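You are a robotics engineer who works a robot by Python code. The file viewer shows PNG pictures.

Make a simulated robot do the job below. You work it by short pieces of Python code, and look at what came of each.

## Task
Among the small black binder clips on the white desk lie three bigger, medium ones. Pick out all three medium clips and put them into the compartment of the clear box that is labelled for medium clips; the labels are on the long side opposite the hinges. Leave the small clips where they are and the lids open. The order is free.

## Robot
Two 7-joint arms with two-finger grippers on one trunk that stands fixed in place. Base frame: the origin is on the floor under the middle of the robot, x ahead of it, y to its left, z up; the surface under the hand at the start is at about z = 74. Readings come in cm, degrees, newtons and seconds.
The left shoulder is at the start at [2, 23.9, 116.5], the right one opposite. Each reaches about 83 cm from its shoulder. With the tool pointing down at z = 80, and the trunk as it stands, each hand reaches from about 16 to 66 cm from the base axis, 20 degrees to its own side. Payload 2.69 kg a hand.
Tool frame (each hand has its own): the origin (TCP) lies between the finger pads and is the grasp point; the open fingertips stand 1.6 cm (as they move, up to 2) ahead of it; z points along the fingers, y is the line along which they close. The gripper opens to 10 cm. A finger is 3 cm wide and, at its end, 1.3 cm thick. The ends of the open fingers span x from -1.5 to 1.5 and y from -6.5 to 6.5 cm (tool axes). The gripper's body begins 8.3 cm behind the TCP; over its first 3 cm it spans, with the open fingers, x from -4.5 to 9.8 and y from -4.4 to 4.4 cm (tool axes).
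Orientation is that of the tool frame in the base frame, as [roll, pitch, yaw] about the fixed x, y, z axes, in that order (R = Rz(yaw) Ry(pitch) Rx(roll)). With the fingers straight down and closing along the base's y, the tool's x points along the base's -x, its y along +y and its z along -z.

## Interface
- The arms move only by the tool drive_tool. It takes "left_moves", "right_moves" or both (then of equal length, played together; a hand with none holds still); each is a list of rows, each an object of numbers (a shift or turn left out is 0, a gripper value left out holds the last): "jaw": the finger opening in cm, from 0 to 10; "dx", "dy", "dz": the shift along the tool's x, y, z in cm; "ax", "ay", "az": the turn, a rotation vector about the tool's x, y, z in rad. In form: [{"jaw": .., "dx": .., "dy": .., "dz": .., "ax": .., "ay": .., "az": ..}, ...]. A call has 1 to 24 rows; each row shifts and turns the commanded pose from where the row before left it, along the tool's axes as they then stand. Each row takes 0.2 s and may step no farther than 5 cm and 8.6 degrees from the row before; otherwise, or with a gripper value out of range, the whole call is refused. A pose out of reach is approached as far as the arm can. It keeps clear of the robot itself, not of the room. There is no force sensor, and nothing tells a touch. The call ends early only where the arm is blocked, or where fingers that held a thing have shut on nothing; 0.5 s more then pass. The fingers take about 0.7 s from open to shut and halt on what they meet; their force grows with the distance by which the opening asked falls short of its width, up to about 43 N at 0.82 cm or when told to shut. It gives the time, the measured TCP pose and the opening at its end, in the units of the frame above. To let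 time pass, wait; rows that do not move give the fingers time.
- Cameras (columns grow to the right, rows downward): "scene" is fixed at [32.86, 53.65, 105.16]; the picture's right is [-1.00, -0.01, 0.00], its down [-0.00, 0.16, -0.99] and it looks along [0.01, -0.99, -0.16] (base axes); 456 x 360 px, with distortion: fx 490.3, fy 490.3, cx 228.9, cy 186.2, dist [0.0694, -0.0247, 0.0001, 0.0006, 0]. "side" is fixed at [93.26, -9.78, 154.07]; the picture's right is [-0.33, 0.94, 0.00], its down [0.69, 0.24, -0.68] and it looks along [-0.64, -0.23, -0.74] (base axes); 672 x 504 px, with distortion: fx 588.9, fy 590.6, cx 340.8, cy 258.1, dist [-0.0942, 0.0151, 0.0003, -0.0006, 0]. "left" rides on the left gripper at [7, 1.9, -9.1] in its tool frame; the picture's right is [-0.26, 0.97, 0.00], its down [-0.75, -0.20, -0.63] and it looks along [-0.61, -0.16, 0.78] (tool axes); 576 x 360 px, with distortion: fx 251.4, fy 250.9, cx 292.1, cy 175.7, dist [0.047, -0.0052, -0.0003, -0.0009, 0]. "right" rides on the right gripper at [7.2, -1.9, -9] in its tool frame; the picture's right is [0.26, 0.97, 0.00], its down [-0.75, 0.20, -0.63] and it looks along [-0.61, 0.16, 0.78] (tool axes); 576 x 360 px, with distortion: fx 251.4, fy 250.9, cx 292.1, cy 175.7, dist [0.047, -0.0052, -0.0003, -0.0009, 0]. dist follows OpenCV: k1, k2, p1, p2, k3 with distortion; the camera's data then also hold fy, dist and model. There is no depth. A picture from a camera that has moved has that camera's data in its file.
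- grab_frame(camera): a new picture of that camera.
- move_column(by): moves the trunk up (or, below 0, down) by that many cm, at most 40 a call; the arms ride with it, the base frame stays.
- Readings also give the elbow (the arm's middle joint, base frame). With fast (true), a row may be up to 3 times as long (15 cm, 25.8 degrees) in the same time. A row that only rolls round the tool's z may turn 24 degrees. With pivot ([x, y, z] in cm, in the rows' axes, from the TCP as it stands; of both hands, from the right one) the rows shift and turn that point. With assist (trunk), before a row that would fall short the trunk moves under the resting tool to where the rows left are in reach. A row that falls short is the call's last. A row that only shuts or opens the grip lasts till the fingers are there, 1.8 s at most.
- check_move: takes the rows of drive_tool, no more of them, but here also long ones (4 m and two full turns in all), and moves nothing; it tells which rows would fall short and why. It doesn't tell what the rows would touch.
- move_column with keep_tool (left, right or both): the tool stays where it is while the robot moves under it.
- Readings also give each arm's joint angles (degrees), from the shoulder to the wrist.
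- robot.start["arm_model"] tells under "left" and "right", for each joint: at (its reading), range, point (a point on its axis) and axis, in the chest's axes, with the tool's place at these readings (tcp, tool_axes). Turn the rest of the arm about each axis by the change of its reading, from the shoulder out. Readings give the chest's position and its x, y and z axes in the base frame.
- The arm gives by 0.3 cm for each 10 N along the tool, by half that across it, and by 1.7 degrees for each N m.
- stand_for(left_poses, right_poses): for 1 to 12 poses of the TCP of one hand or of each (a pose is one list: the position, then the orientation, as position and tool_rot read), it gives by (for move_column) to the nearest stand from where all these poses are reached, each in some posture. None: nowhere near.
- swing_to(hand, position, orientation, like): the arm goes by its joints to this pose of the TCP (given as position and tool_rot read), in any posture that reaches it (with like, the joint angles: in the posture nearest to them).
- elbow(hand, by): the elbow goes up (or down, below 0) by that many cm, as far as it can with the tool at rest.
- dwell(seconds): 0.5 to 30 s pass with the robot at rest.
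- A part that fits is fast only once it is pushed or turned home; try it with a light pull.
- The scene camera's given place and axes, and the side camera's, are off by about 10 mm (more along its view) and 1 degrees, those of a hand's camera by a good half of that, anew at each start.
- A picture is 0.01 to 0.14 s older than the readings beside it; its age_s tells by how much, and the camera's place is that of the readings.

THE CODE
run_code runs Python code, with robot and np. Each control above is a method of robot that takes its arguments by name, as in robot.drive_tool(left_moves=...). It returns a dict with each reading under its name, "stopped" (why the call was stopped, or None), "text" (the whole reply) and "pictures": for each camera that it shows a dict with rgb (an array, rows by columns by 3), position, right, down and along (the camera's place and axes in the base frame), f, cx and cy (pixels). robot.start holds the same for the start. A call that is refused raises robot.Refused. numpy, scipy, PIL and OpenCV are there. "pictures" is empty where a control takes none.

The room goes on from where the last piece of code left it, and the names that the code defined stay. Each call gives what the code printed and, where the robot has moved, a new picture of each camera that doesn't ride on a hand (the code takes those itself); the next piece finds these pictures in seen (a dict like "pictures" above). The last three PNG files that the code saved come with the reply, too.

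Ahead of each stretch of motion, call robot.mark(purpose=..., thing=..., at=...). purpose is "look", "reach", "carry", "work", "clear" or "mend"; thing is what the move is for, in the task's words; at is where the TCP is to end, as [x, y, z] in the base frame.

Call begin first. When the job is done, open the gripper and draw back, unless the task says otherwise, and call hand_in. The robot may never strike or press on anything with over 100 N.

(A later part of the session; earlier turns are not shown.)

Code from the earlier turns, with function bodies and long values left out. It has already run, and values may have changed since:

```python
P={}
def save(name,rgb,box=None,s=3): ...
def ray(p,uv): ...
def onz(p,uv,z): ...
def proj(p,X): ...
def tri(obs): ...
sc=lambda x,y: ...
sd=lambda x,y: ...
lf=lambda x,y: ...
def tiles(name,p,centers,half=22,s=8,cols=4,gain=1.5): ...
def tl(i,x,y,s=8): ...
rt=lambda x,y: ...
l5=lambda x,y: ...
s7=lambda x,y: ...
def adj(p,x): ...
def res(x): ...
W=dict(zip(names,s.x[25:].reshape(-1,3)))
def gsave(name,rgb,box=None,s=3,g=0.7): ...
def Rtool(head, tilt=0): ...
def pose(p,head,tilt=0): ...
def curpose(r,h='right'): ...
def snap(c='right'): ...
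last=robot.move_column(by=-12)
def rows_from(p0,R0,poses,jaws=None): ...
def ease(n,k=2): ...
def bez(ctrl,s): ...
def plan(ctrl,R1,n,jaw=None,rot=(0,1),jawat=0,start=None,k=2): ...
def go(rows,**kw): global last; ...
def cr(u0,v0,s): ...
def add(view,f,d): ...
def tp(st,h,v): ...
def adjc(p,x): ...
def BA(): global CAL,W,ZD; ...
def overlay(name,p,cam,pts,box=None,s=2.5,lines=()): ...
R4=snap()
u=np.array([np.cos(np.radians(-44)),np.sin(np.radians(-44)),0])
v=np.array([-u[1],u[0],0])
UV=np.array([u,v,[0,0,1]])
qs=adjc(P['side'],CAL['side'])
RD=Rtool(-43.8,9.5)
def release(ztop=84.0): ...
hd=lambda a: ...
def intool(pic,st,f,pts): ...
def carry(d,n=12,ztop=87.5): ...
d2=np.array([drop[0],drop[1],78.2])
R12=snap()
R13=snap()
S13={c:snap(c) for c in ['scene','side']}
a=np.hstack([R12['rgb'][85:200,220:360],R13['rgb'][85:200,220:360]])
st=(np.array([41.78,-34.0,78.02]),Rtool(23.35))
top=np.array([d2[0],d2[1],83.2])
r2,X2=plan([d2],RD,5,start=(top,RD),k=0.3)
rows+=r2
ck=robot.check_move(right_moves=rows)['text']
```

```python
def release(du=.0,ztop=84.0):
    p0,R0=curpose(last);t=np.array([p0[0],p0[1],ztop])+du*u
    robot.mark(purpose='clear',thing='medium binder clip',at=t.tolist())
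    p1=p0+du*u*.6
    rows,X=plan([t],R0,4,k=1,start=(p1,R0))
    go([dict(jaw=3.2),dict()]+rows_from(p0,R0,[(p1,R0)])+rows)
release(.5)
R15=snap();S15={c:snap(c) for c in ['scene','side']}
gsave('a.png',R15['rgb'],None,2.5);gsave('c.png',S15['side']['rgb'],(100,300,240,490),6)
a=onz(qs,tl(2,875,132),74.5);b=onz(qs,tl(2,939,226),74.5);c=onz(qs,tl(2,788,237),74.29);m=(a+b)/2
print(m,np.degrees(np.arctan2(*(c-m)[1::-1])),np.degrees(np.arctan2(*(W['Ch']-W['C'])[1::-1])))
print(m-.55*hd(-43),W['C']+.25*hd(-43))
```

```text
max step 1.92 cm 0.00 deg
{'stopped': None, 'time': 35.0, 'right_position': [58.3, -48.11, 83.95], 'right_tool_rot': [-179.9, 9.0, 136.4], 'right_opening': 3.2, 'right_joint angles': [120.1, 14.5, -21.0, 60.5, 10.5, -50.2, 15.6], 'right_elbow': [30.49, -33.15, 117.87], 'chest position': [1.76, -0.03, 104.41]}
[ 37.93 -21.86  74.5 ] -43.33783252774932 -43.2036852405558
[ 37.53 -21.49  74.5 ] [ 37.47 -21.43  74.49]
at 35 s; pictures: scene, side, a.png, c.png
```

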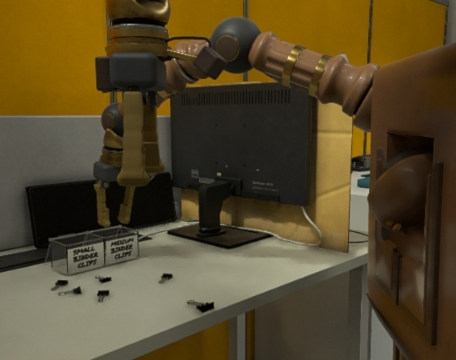

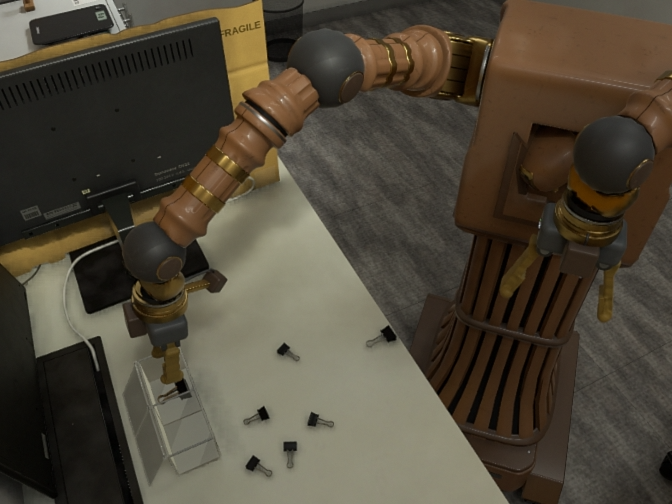

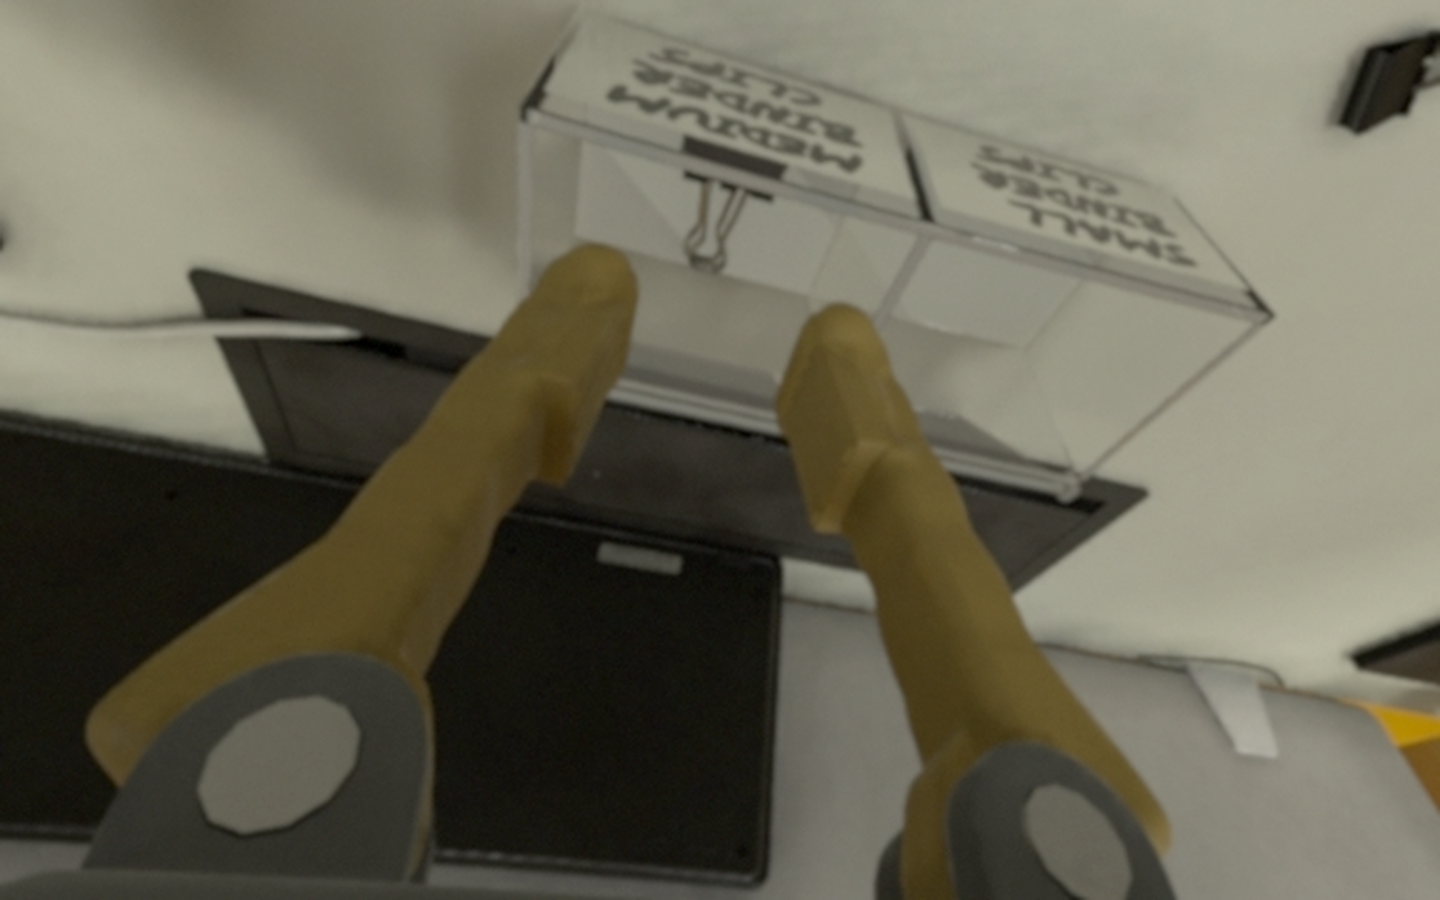

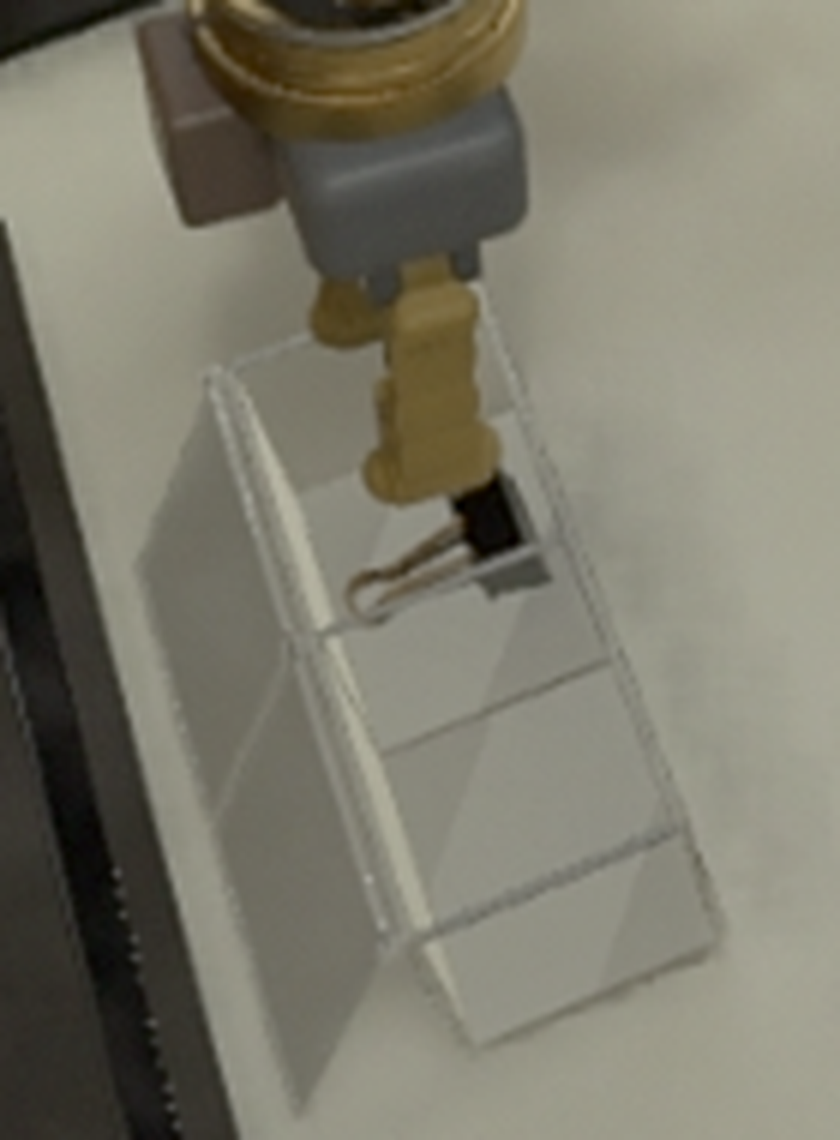

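```python
tC=np.array([37.53,-21.49,75.8])
robot.mark(purpose='reach',thing='medium binder clip',at=tC.tolist())
p0,_=curpose(last)
rows,X=plan([p0+[-2,2.5,1.7],[tC[0]+1.5,tC[1]-2,85],[tC[0],tC[1],78.8]],Rtool(-43.2),12,jaw=4.0,jawat=3,rot=(0,.9))
ck=robot.check_move(right_moves=rows)['text'];print(ck)
if ck.startswith('every row'):
    go(rows)
    ST16=last;R16=snap();S16={c:snap(c) for c in ['scene','side']}
    gsave('a.png',R16['rgb'],(170,40,400,210),5);gsave('c.png',S16['side']['rgb'],(100,300,240,490),6)
```

```text
max step 3.61 cm 1.00 deg
every row is in reach
{'stopped': None, 'time': 38.0, 'right_position': [37.41, -21.76, 78.62], 'right_tool_rot': [179.9, 0.3, 136.6], 'right_opening': 3.97, 'right_joint angles': [141.0, -7.8, -0.3, 124.8, 22.5, -15.9, 26.4], 'right_elbow': [24.37, -19.5, 127.62], 'chest position': [1.75, -0.03, 104.41]}
at 38 s; pictures: scene, side, a.png, c.png
```

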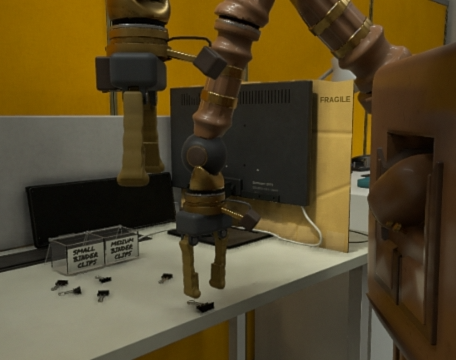

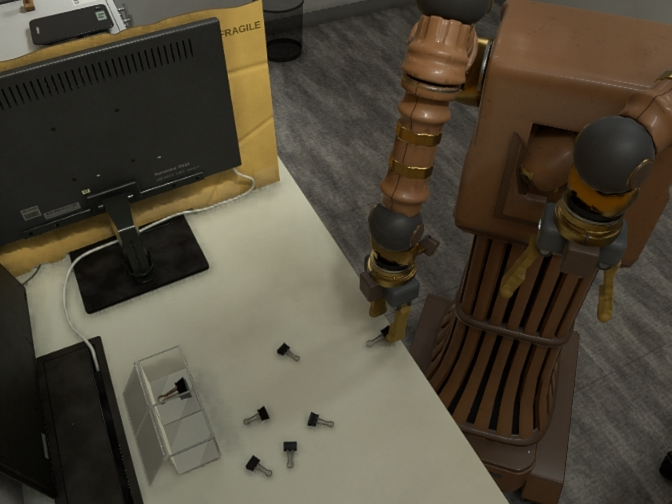

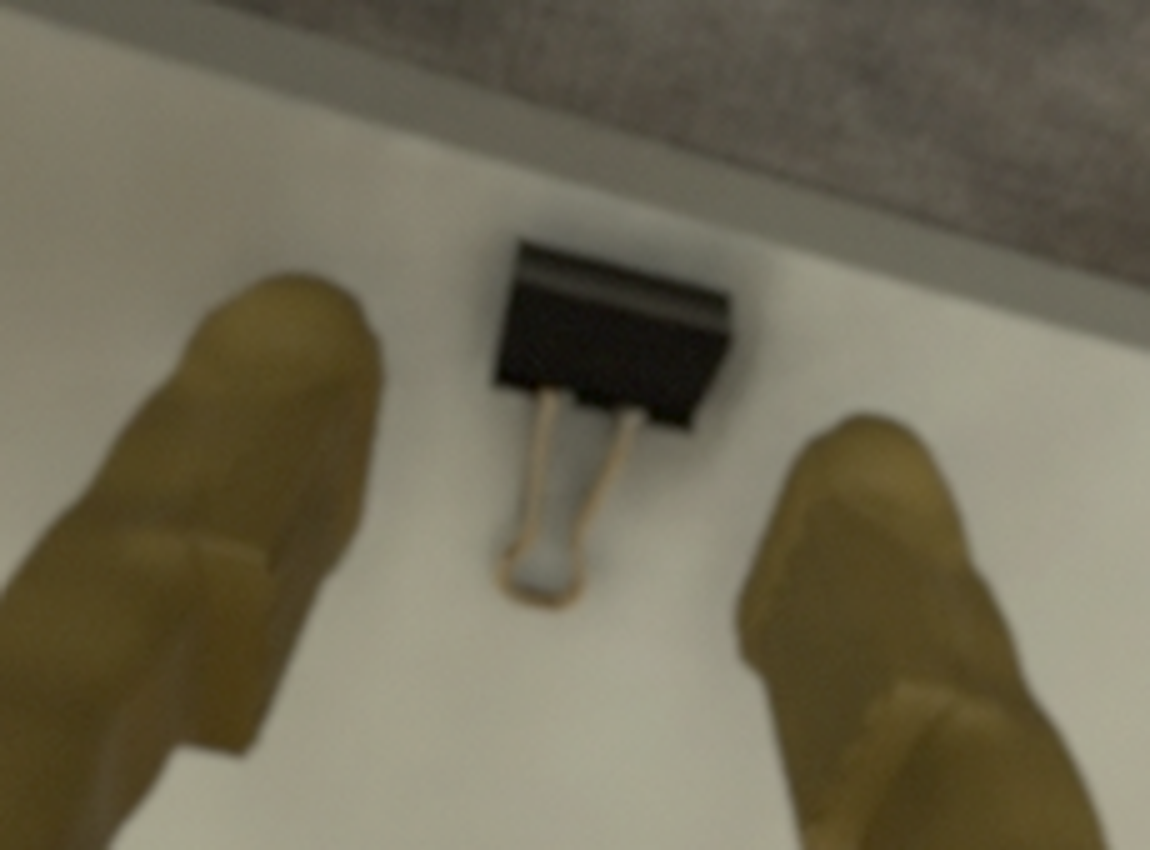

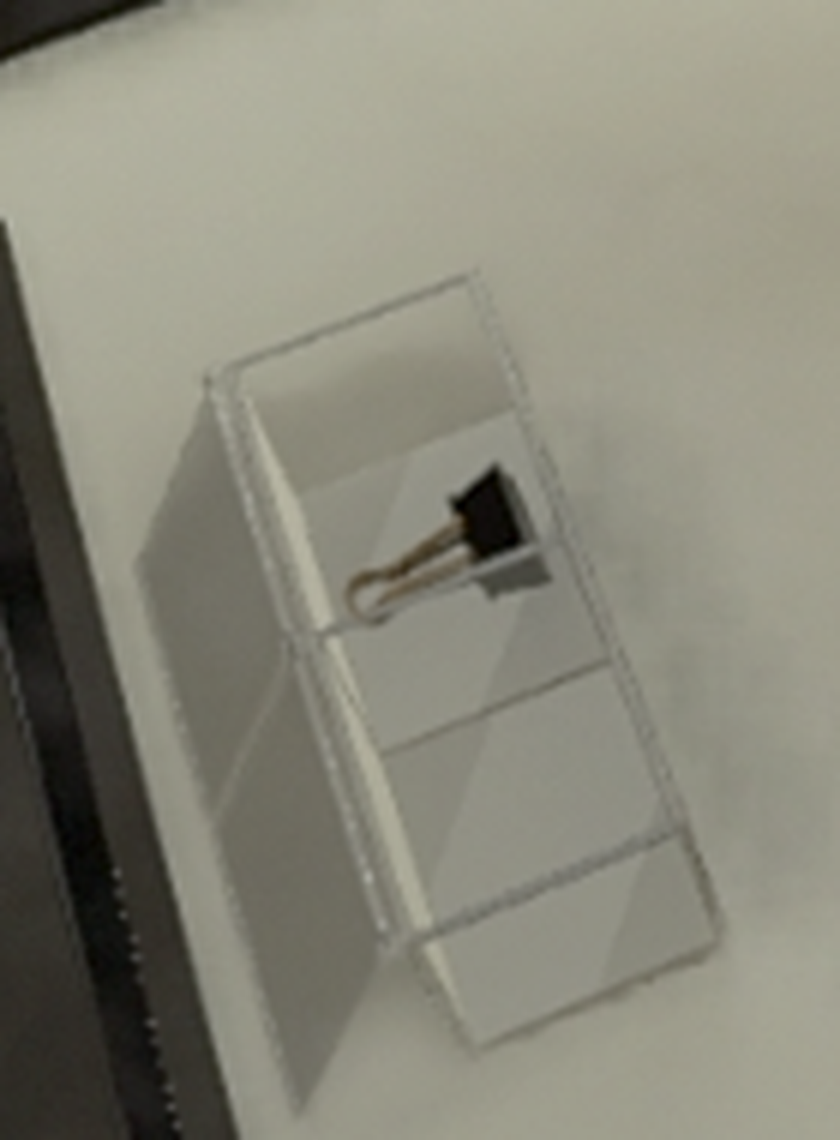

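```python
T=intool(R16,ST16,cr(170,40,5),[(519,239,74.05),(730,293,74.05),(513,280,75.12),(733,338,75.12),(493,384,74.54),(691,431,74.54),(542,578,74.29)])
print(T)
dx=T[:4,0].mean()-.88;dy=T[:6,1].mean()+.02
e=(T[1]+T[3]+T[5]-T[0]-T[2]-T[4]);ang=np.degrees(np.arctan2(-e[0],e[1]));print(dx,dy,ang)
assert abs(dx)<.5 and abs(dy)<.6 and abs(ang)<4
tC=tp(ST16,'right',[dx,dy,2.7]);tC[2]=75.77
robot.mark(purpose='reach',thing='medium binder clip',at=tC.tolist())
RC=Rtool(-43.4-ang)
rows,X=plan([[tC[0],tC[1],77.3],tC],RC,4,k=1)
go(rows+[dict(),dict(jaw=3.0),dict(jaw=2.2),dict()]);print(tC)
ST17=last;R17=snap();S17={c:snap(c) for c in ['scene','side']}
a=np.hstack([R4['rgb'][85:200,220:360],R17['rgb'][85:200,220:360]]);gsave('c.png',a,None,5,g=.55);gsave('b.png',S17['scene']['rgb'],(170,260,240,330),12)
```

```text
[[ 1.09 -1.05  4.56]
 [ 1.11  1.48  4.57]
 [ 1.05 -1.04  3.49]
 [ 1.03  1.46  3.5 ]
 [-0.5  -0.99  4.08]
 [-0.48  1.48  4.09]
 [-3.27  0.24  4.35]]
0.19114251764097834 0.24281579765858952 -0.1768835187702701
max step 0.96 cm 0.12 deg
{'stopped': None, 'time': 40.3, 'right_position': [37.6, -21.19, 75.88], 'right_tool_rot': [-179.9, 0.1, 137.3], 'right_opening': 2.57, 'right_joint angles': [135.8, -7.5, 0.5, 123.0, 22.7, -12.5, 26.2], 'right_elbow': [26.53, -19.4, 125.15], 'chest position': [1.76, -0.03, 104.41]}
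[ 37.45 -21.46  75.77]
at 40 s; pictures: scene, side, c.png, b.png
```

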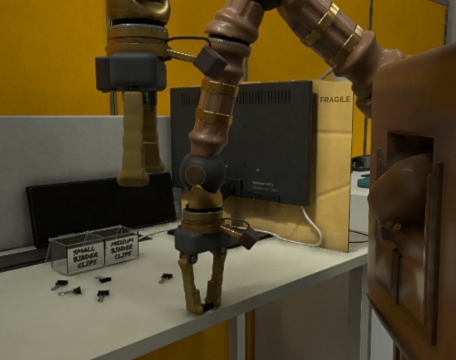

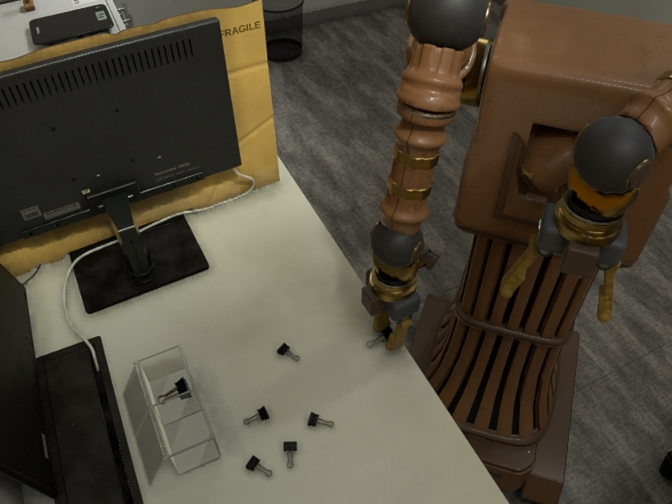

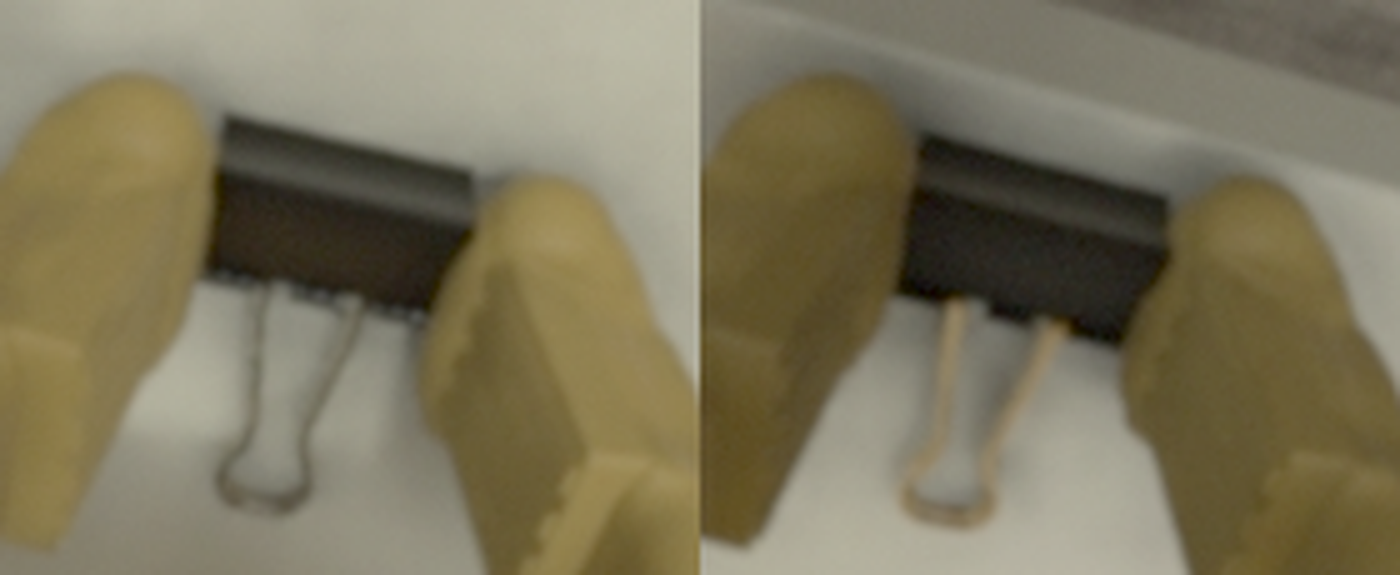

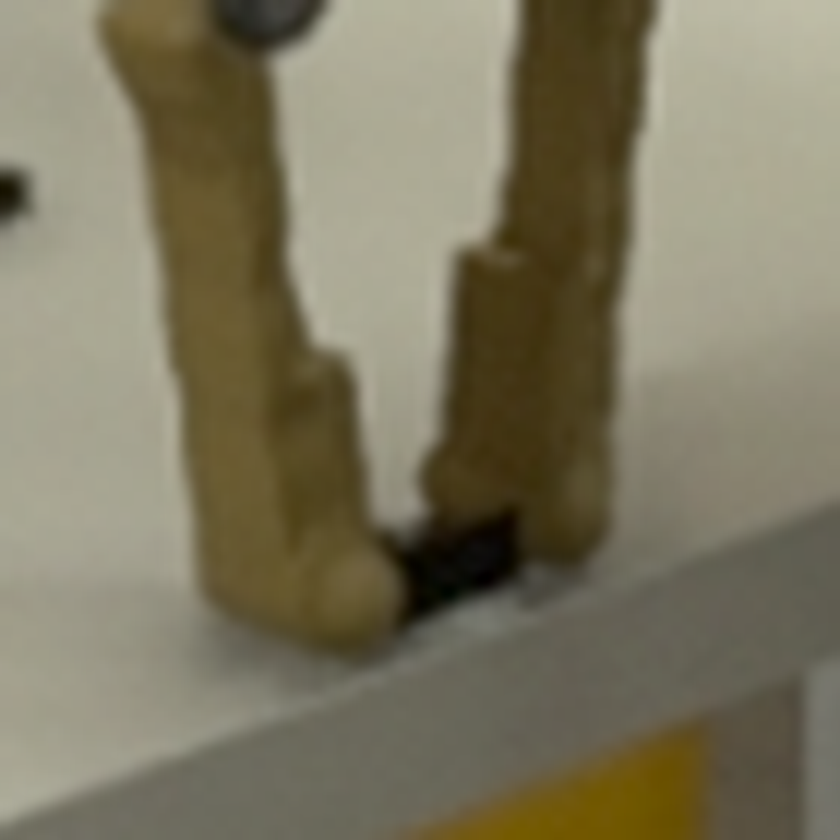

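```python
d3=np.array([57.83,-47.8,79.0])
robot.mark(purpose='carry',thing='medium binder clip',at=d3.tolist())
p0,R0=curpose(last);p1=p0+[.15,-.15,.5]
rows,X=plan([p1+4*u+[0,0,1],[50,-33.5,83],[56.3,-44.5,86.2],[d3[0],d3[1],83.3]],RD,16,rot=(.1,.95),start=(p1,R0),k=3)
rows=rows_from(p0,R0,[(p1,R0)])+rows;print(X)
ck=robot.check_move(right_moves=rows)['text'];print(ck)
if ck.startswith('every row'):
    go(rows)
    ST18=last;R18=snap();S18={c:snap(c) for c in ['scene','side']}
    gsave('a.png',R18['rgb'],None,2.5);gsave('c.png',S18['side']['rgb'],(100,300,240,490),6)
```

```text
max step 2.72 cm 0.86 deg
[[ 38.22 -21.8   76.55]
 [ 39.16 -22.71  76.93]
 [ 40.54 -24.07  77.57]
 [ 42.36 -25.86  78.5 ]
 [ 44.15 -27.65  79.51]
 [ 45.92 -29.43  80.55]
 [ 47.63 -31.29  81.56]
 [ 49.27 -33.25  82.5 ]
 [ 50.81 -35.32  83.36]
 [ 52.25 -37.5   84.14]
 [ 53.59 -39.77  84.8 ]
 [ 54.91 -42.12  85.16]
 [ 56.19 -44.51  84.97]
 [ 57.08 -46.24  84.36]
 [ 57.6  -47.3   83.7 ]
 [ 57.83 -47.8   83.3 ]]
every row is in reach
{'stopped': None, 'time': 44.2, 'right_position': [57.61, -47.89, 83.09], 'right_tool_rot': [179.9, 9.2, 135.8], 'right_opening': 2.57, 'right_joint angles': [120.6, 14.6, -20.6, 63.3, 10.2, -47.7, 16.0], 'right_elbow': [30.11, -32.81, 117.86], 'chest position': [1.77, -0.04, 104.41]}
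at 44 s; pictures: scene, side, a.png, c.png
```

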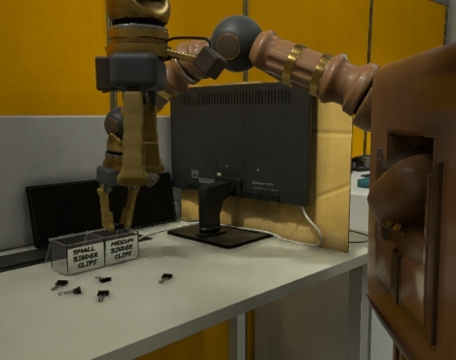

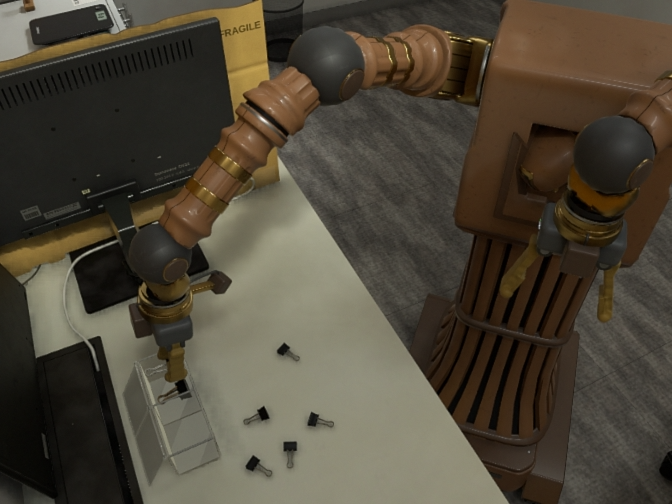

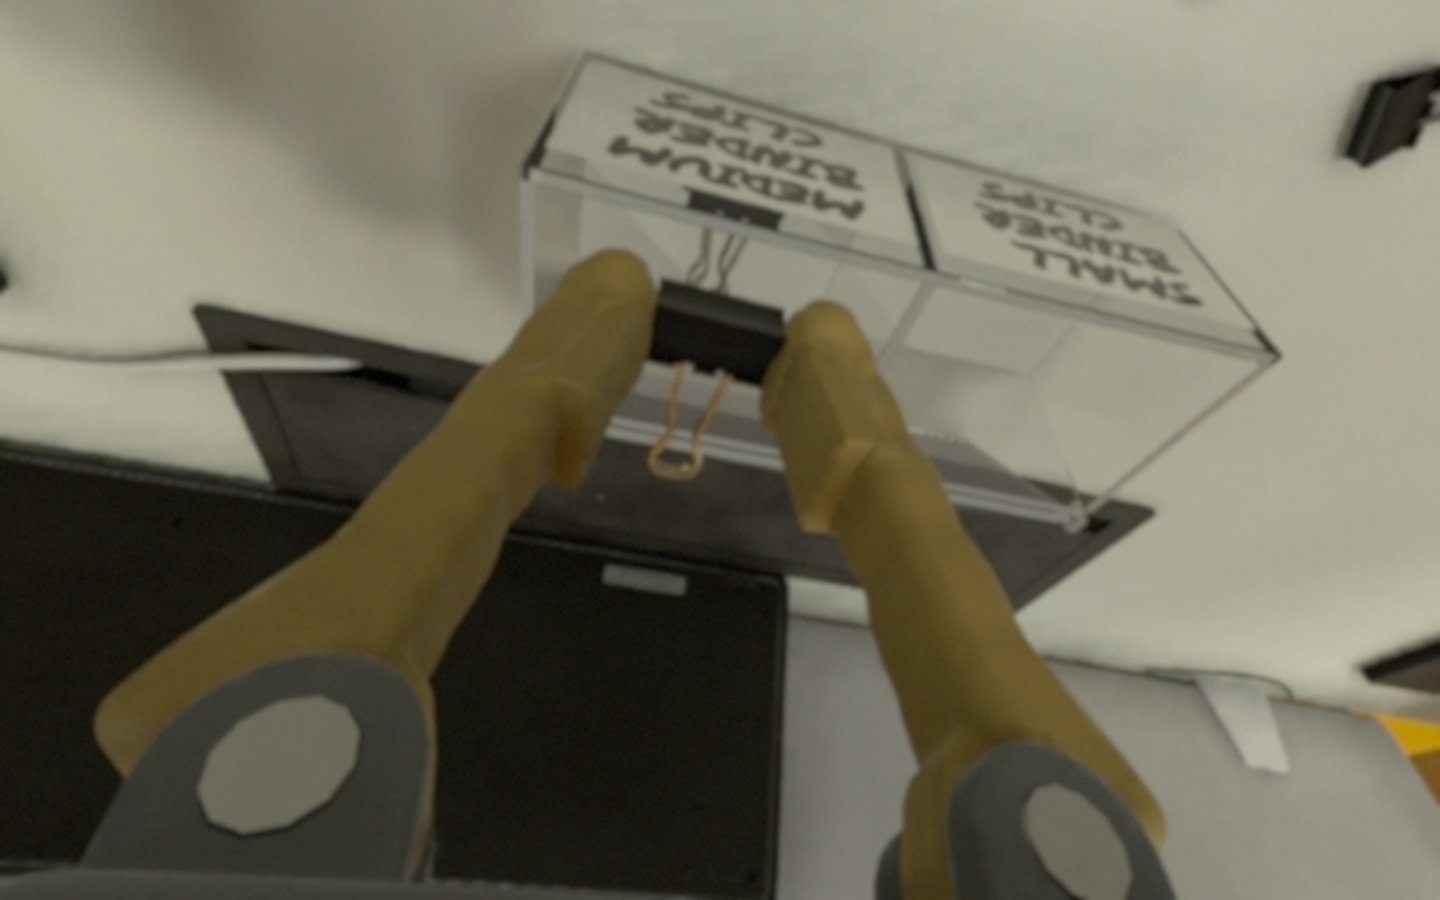

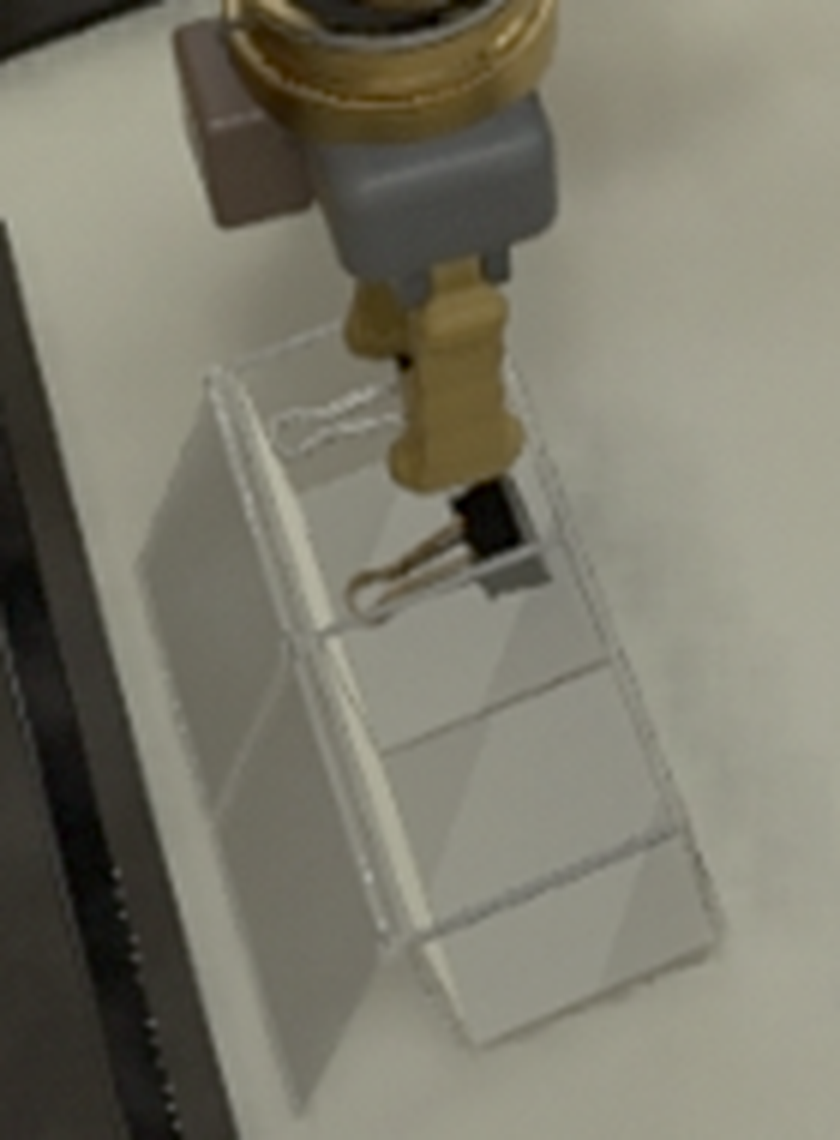

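```python
p,R=curpose(ST18);q=adjc(R18,CAL['right'])
ht,e=tri([(q,lf(674,479)),(qs,cr(100,300,6)(273,433))]);print('handle tip',UV@(ht-p),e)
for xy in [(318,637),(562,540)]: print(UV@(onz(qs,cr(100,300,6)(*xy),80.2)-p))
for xy in [(530,174),(932,274),(1278,356),(740,441),(740,226)]: print(UV@(onz(q,lf(*xy),80.2)-p))
print('finger',[UV@(onz(qs,cr(100,300,6)(*xy),z)-p) for xy,z in [((390,470),82.1),((523,440),81.75)]])
print(UV@(d3-p))
```

```text
handle tip [ 3.89 -0.01 -0.64] [array([ 0.8, -0.6]), array([-0.3, -0.2])]
[ 4.47  4.32 -2.89]
[-1.45  4.38 -2.89]
[-1.42 -3.98 -2.89]
[-1.53  4.11 -2.89]
[-1.6  12.37 -2.89]
[ 4.66  1.7  -2.89]
[-1.5   0.02 -2.89]
finger [array([ 1.64,  2.02, -0.99]), array([-1.43,  2.39, -1.34])]
[ 0.1   0.22 -4.09]
at 44 s; pictures: none, as the robot has not moved
```

```python
d3=p+.2*u+.12*v;d3[2]=78.9
robot.mark(purpose='carry',thing='medium binder clip',at=d3.tolist())
rows,X=plan([[d3[0],d3[1],82.9],[d3[0],d3[1],82],d3],RD,5,k=1,rot=(0,.4))
go(rows);print(d3)
R19=snap();S19={c:snap(c) for c in ['scene','side']}
gsave('a.png',R19['rgb'],None,2);gsave('c.png',S19['side']['rgb'],(100,300,240,490),6)
```

```text
max step 1.06 cm 0.31 deg
{'stopped': None, 'time': 45.5, 'right_position': [57.85, -47.96, 79.06], 'right_tool_rot': [180.0, 9.6, 136.1], 'right_opening': 2.57, 'right_joint angles': [115.6, 15.4, -19.1, 61.7, 10.7, -44.0, 15.7], 'right_elbow': [31.18, -33.36, 115.16], 'chest position': [1.76, -0.04, 104.41]}
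[ 57.84 -47.94  78.9 ]
at 46 s; pictures: scene, side, a.png, c.png
```

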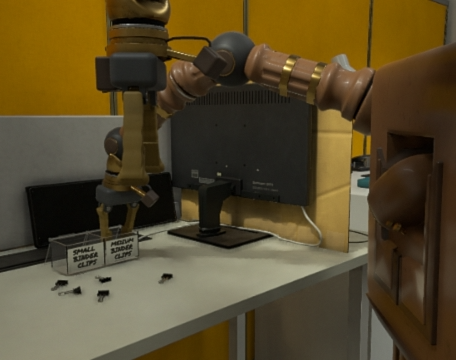

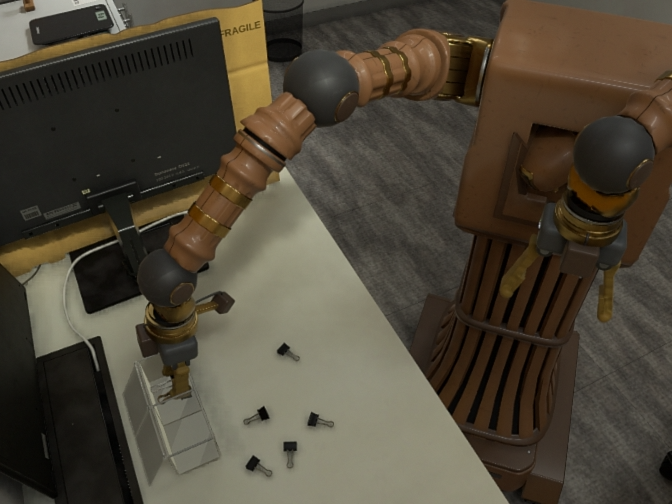

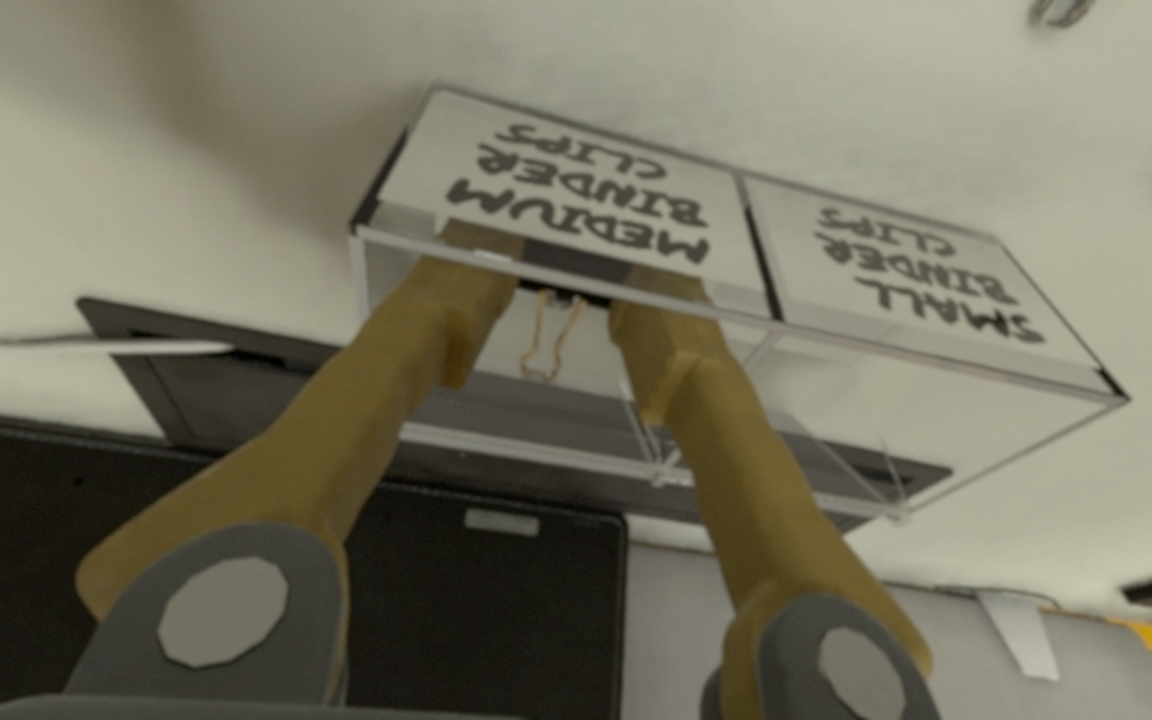

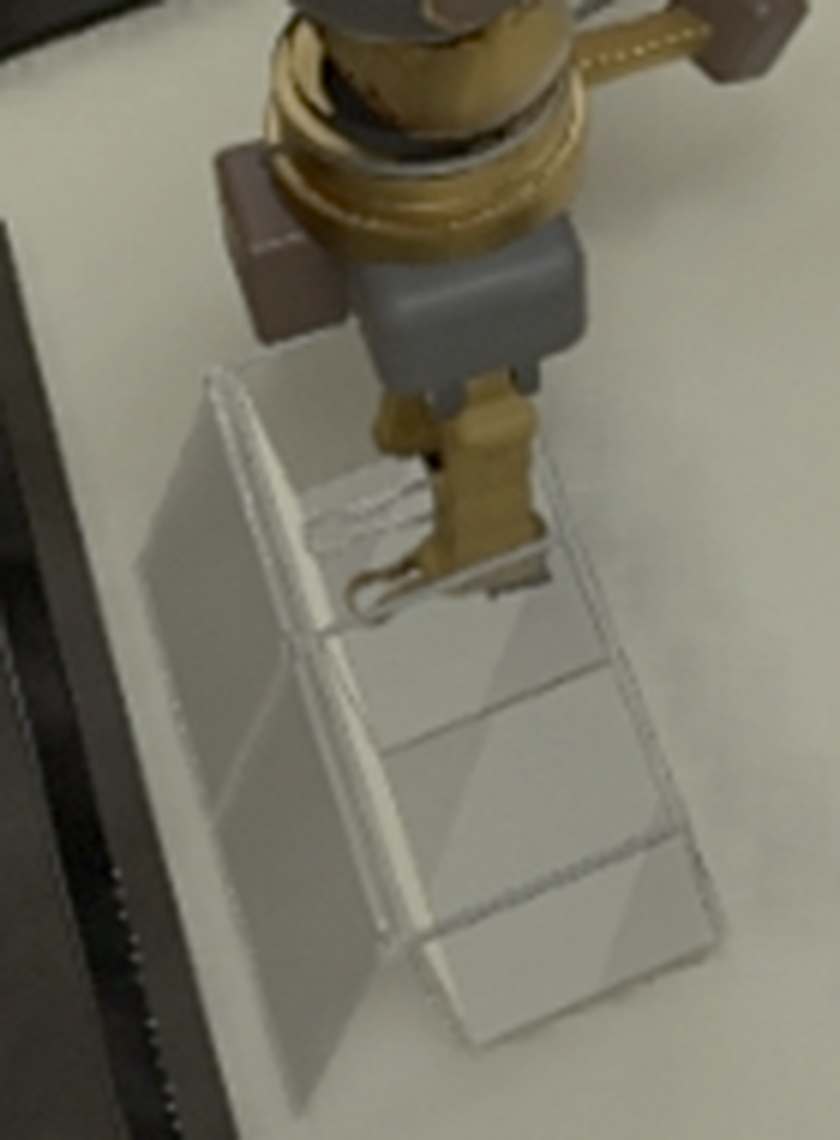

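```python
p0,R0=curpose(last);end=np.array([47,-40.,95])
robot.mark(purpose='clear',thing='medium binder clip',at=end.tolist())
pu=p0+.25*u
rows,X=plan([[pu[0],pu[1],80.5],[pu[0],pu[1],89],end],Rtool(-43.8,3),11,jaw=10,jawat=6,rot=(.3,1))
print(X)
go([dict(jaw=3.3),dict()]+rows)
R20=snap();S20={c:snap(c) for c in ['scene','side']}
gsave('a.png',R20['rgb'],(180,80,420,240),5);gsave('c.png',S20['side']['rgb'],(125,340,215,440),10)
gsave('b.png',np.hstack([P['side']['rgb'][230:504,100:420],S20['side']['rgb'][230:504,100:420]]),None,2.4)
```

```text
max step 2.60 cm 1.05 deg
[[ 57.93 -48.03  79.92]
 [ 58.   -48.1   81.65]
 [ 58.03 -48.13  84.25]
 [ 57.49 -47.74  86.71]
 [ 56.09 -46.7   88.63]
 [ 54.41 -45.47  90.19]
 [ 52.63 -44.15  91.55]
 [ 50.79 -42.79  92.79]
 [ 48.91 -41.41  93.93]
 [ 47.64 -40.47  94.65]
 [ 47.   -40.    95.  ]]
{'stopped': None, 'time': 48.8, 'right_position': [47.12, -39.91, 95.03], 'right_tool_rot': [180.0, 3.3, 136.3], 'right_opening': 9.95, 'right_joint angles': [148.9, 3.5, -24.0, 94.7, 10.9, -51.8, 15.1], 'right_elbow': [20.99, -27.16, 130.68], 'chest position': [1.84, -0.04, 104.42]}
at 49 s; pictures: scene, side, a.png, c.png, b.png
```

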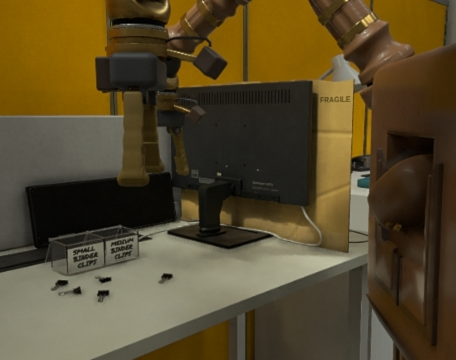

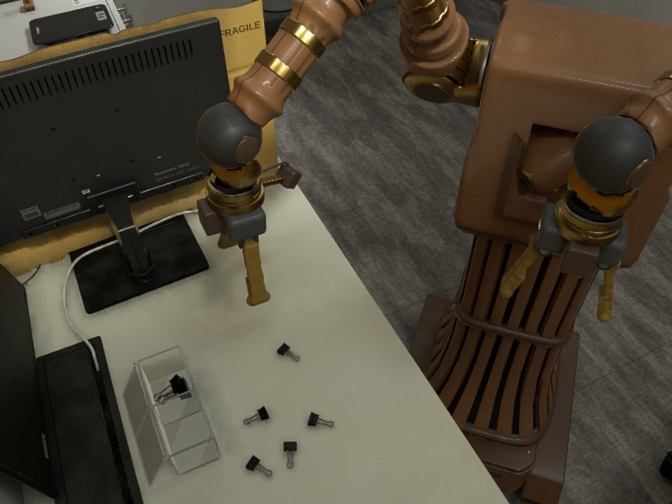

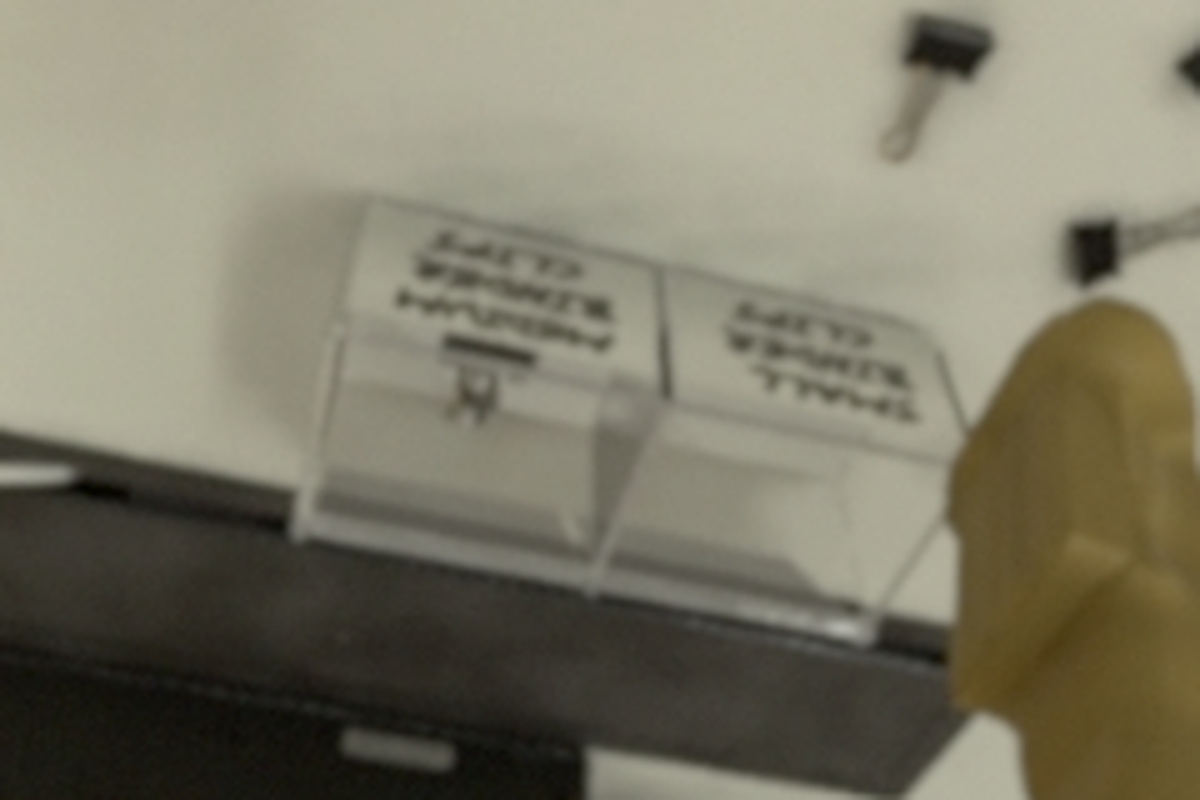

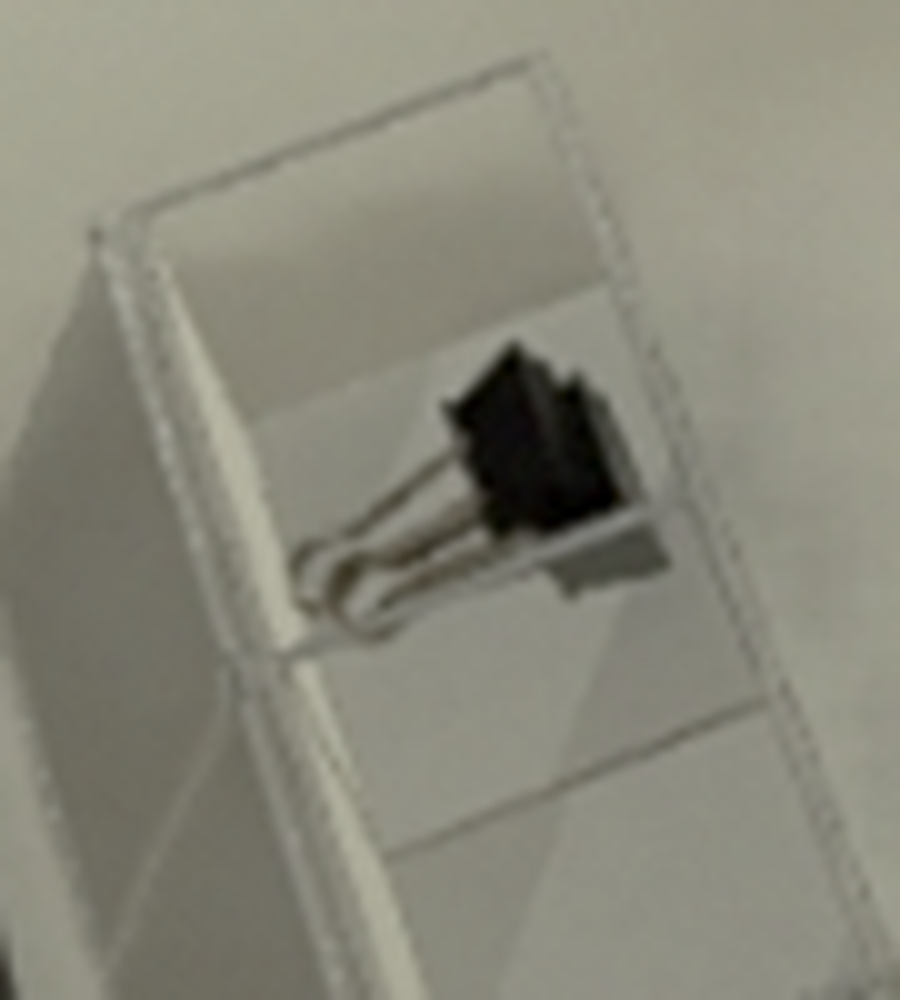

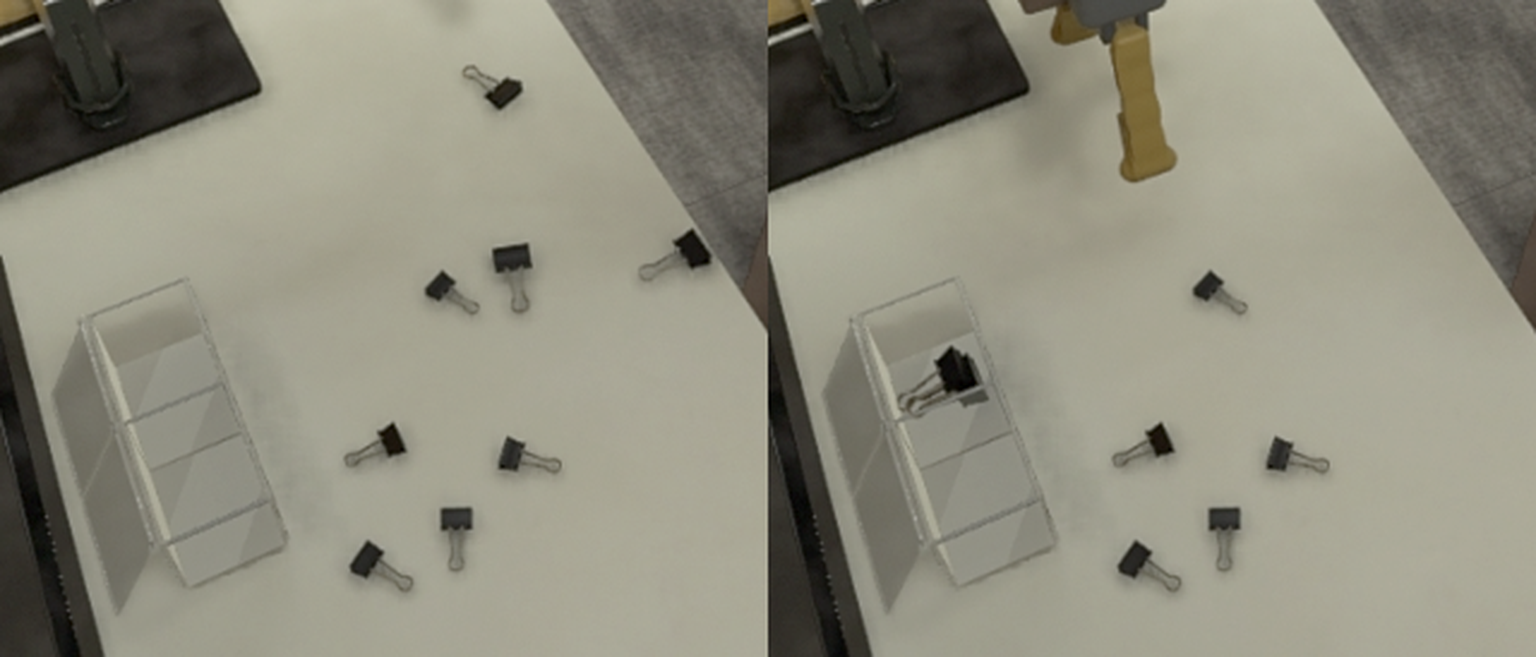

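Request:
hand_in()

```text
Handed in.
```

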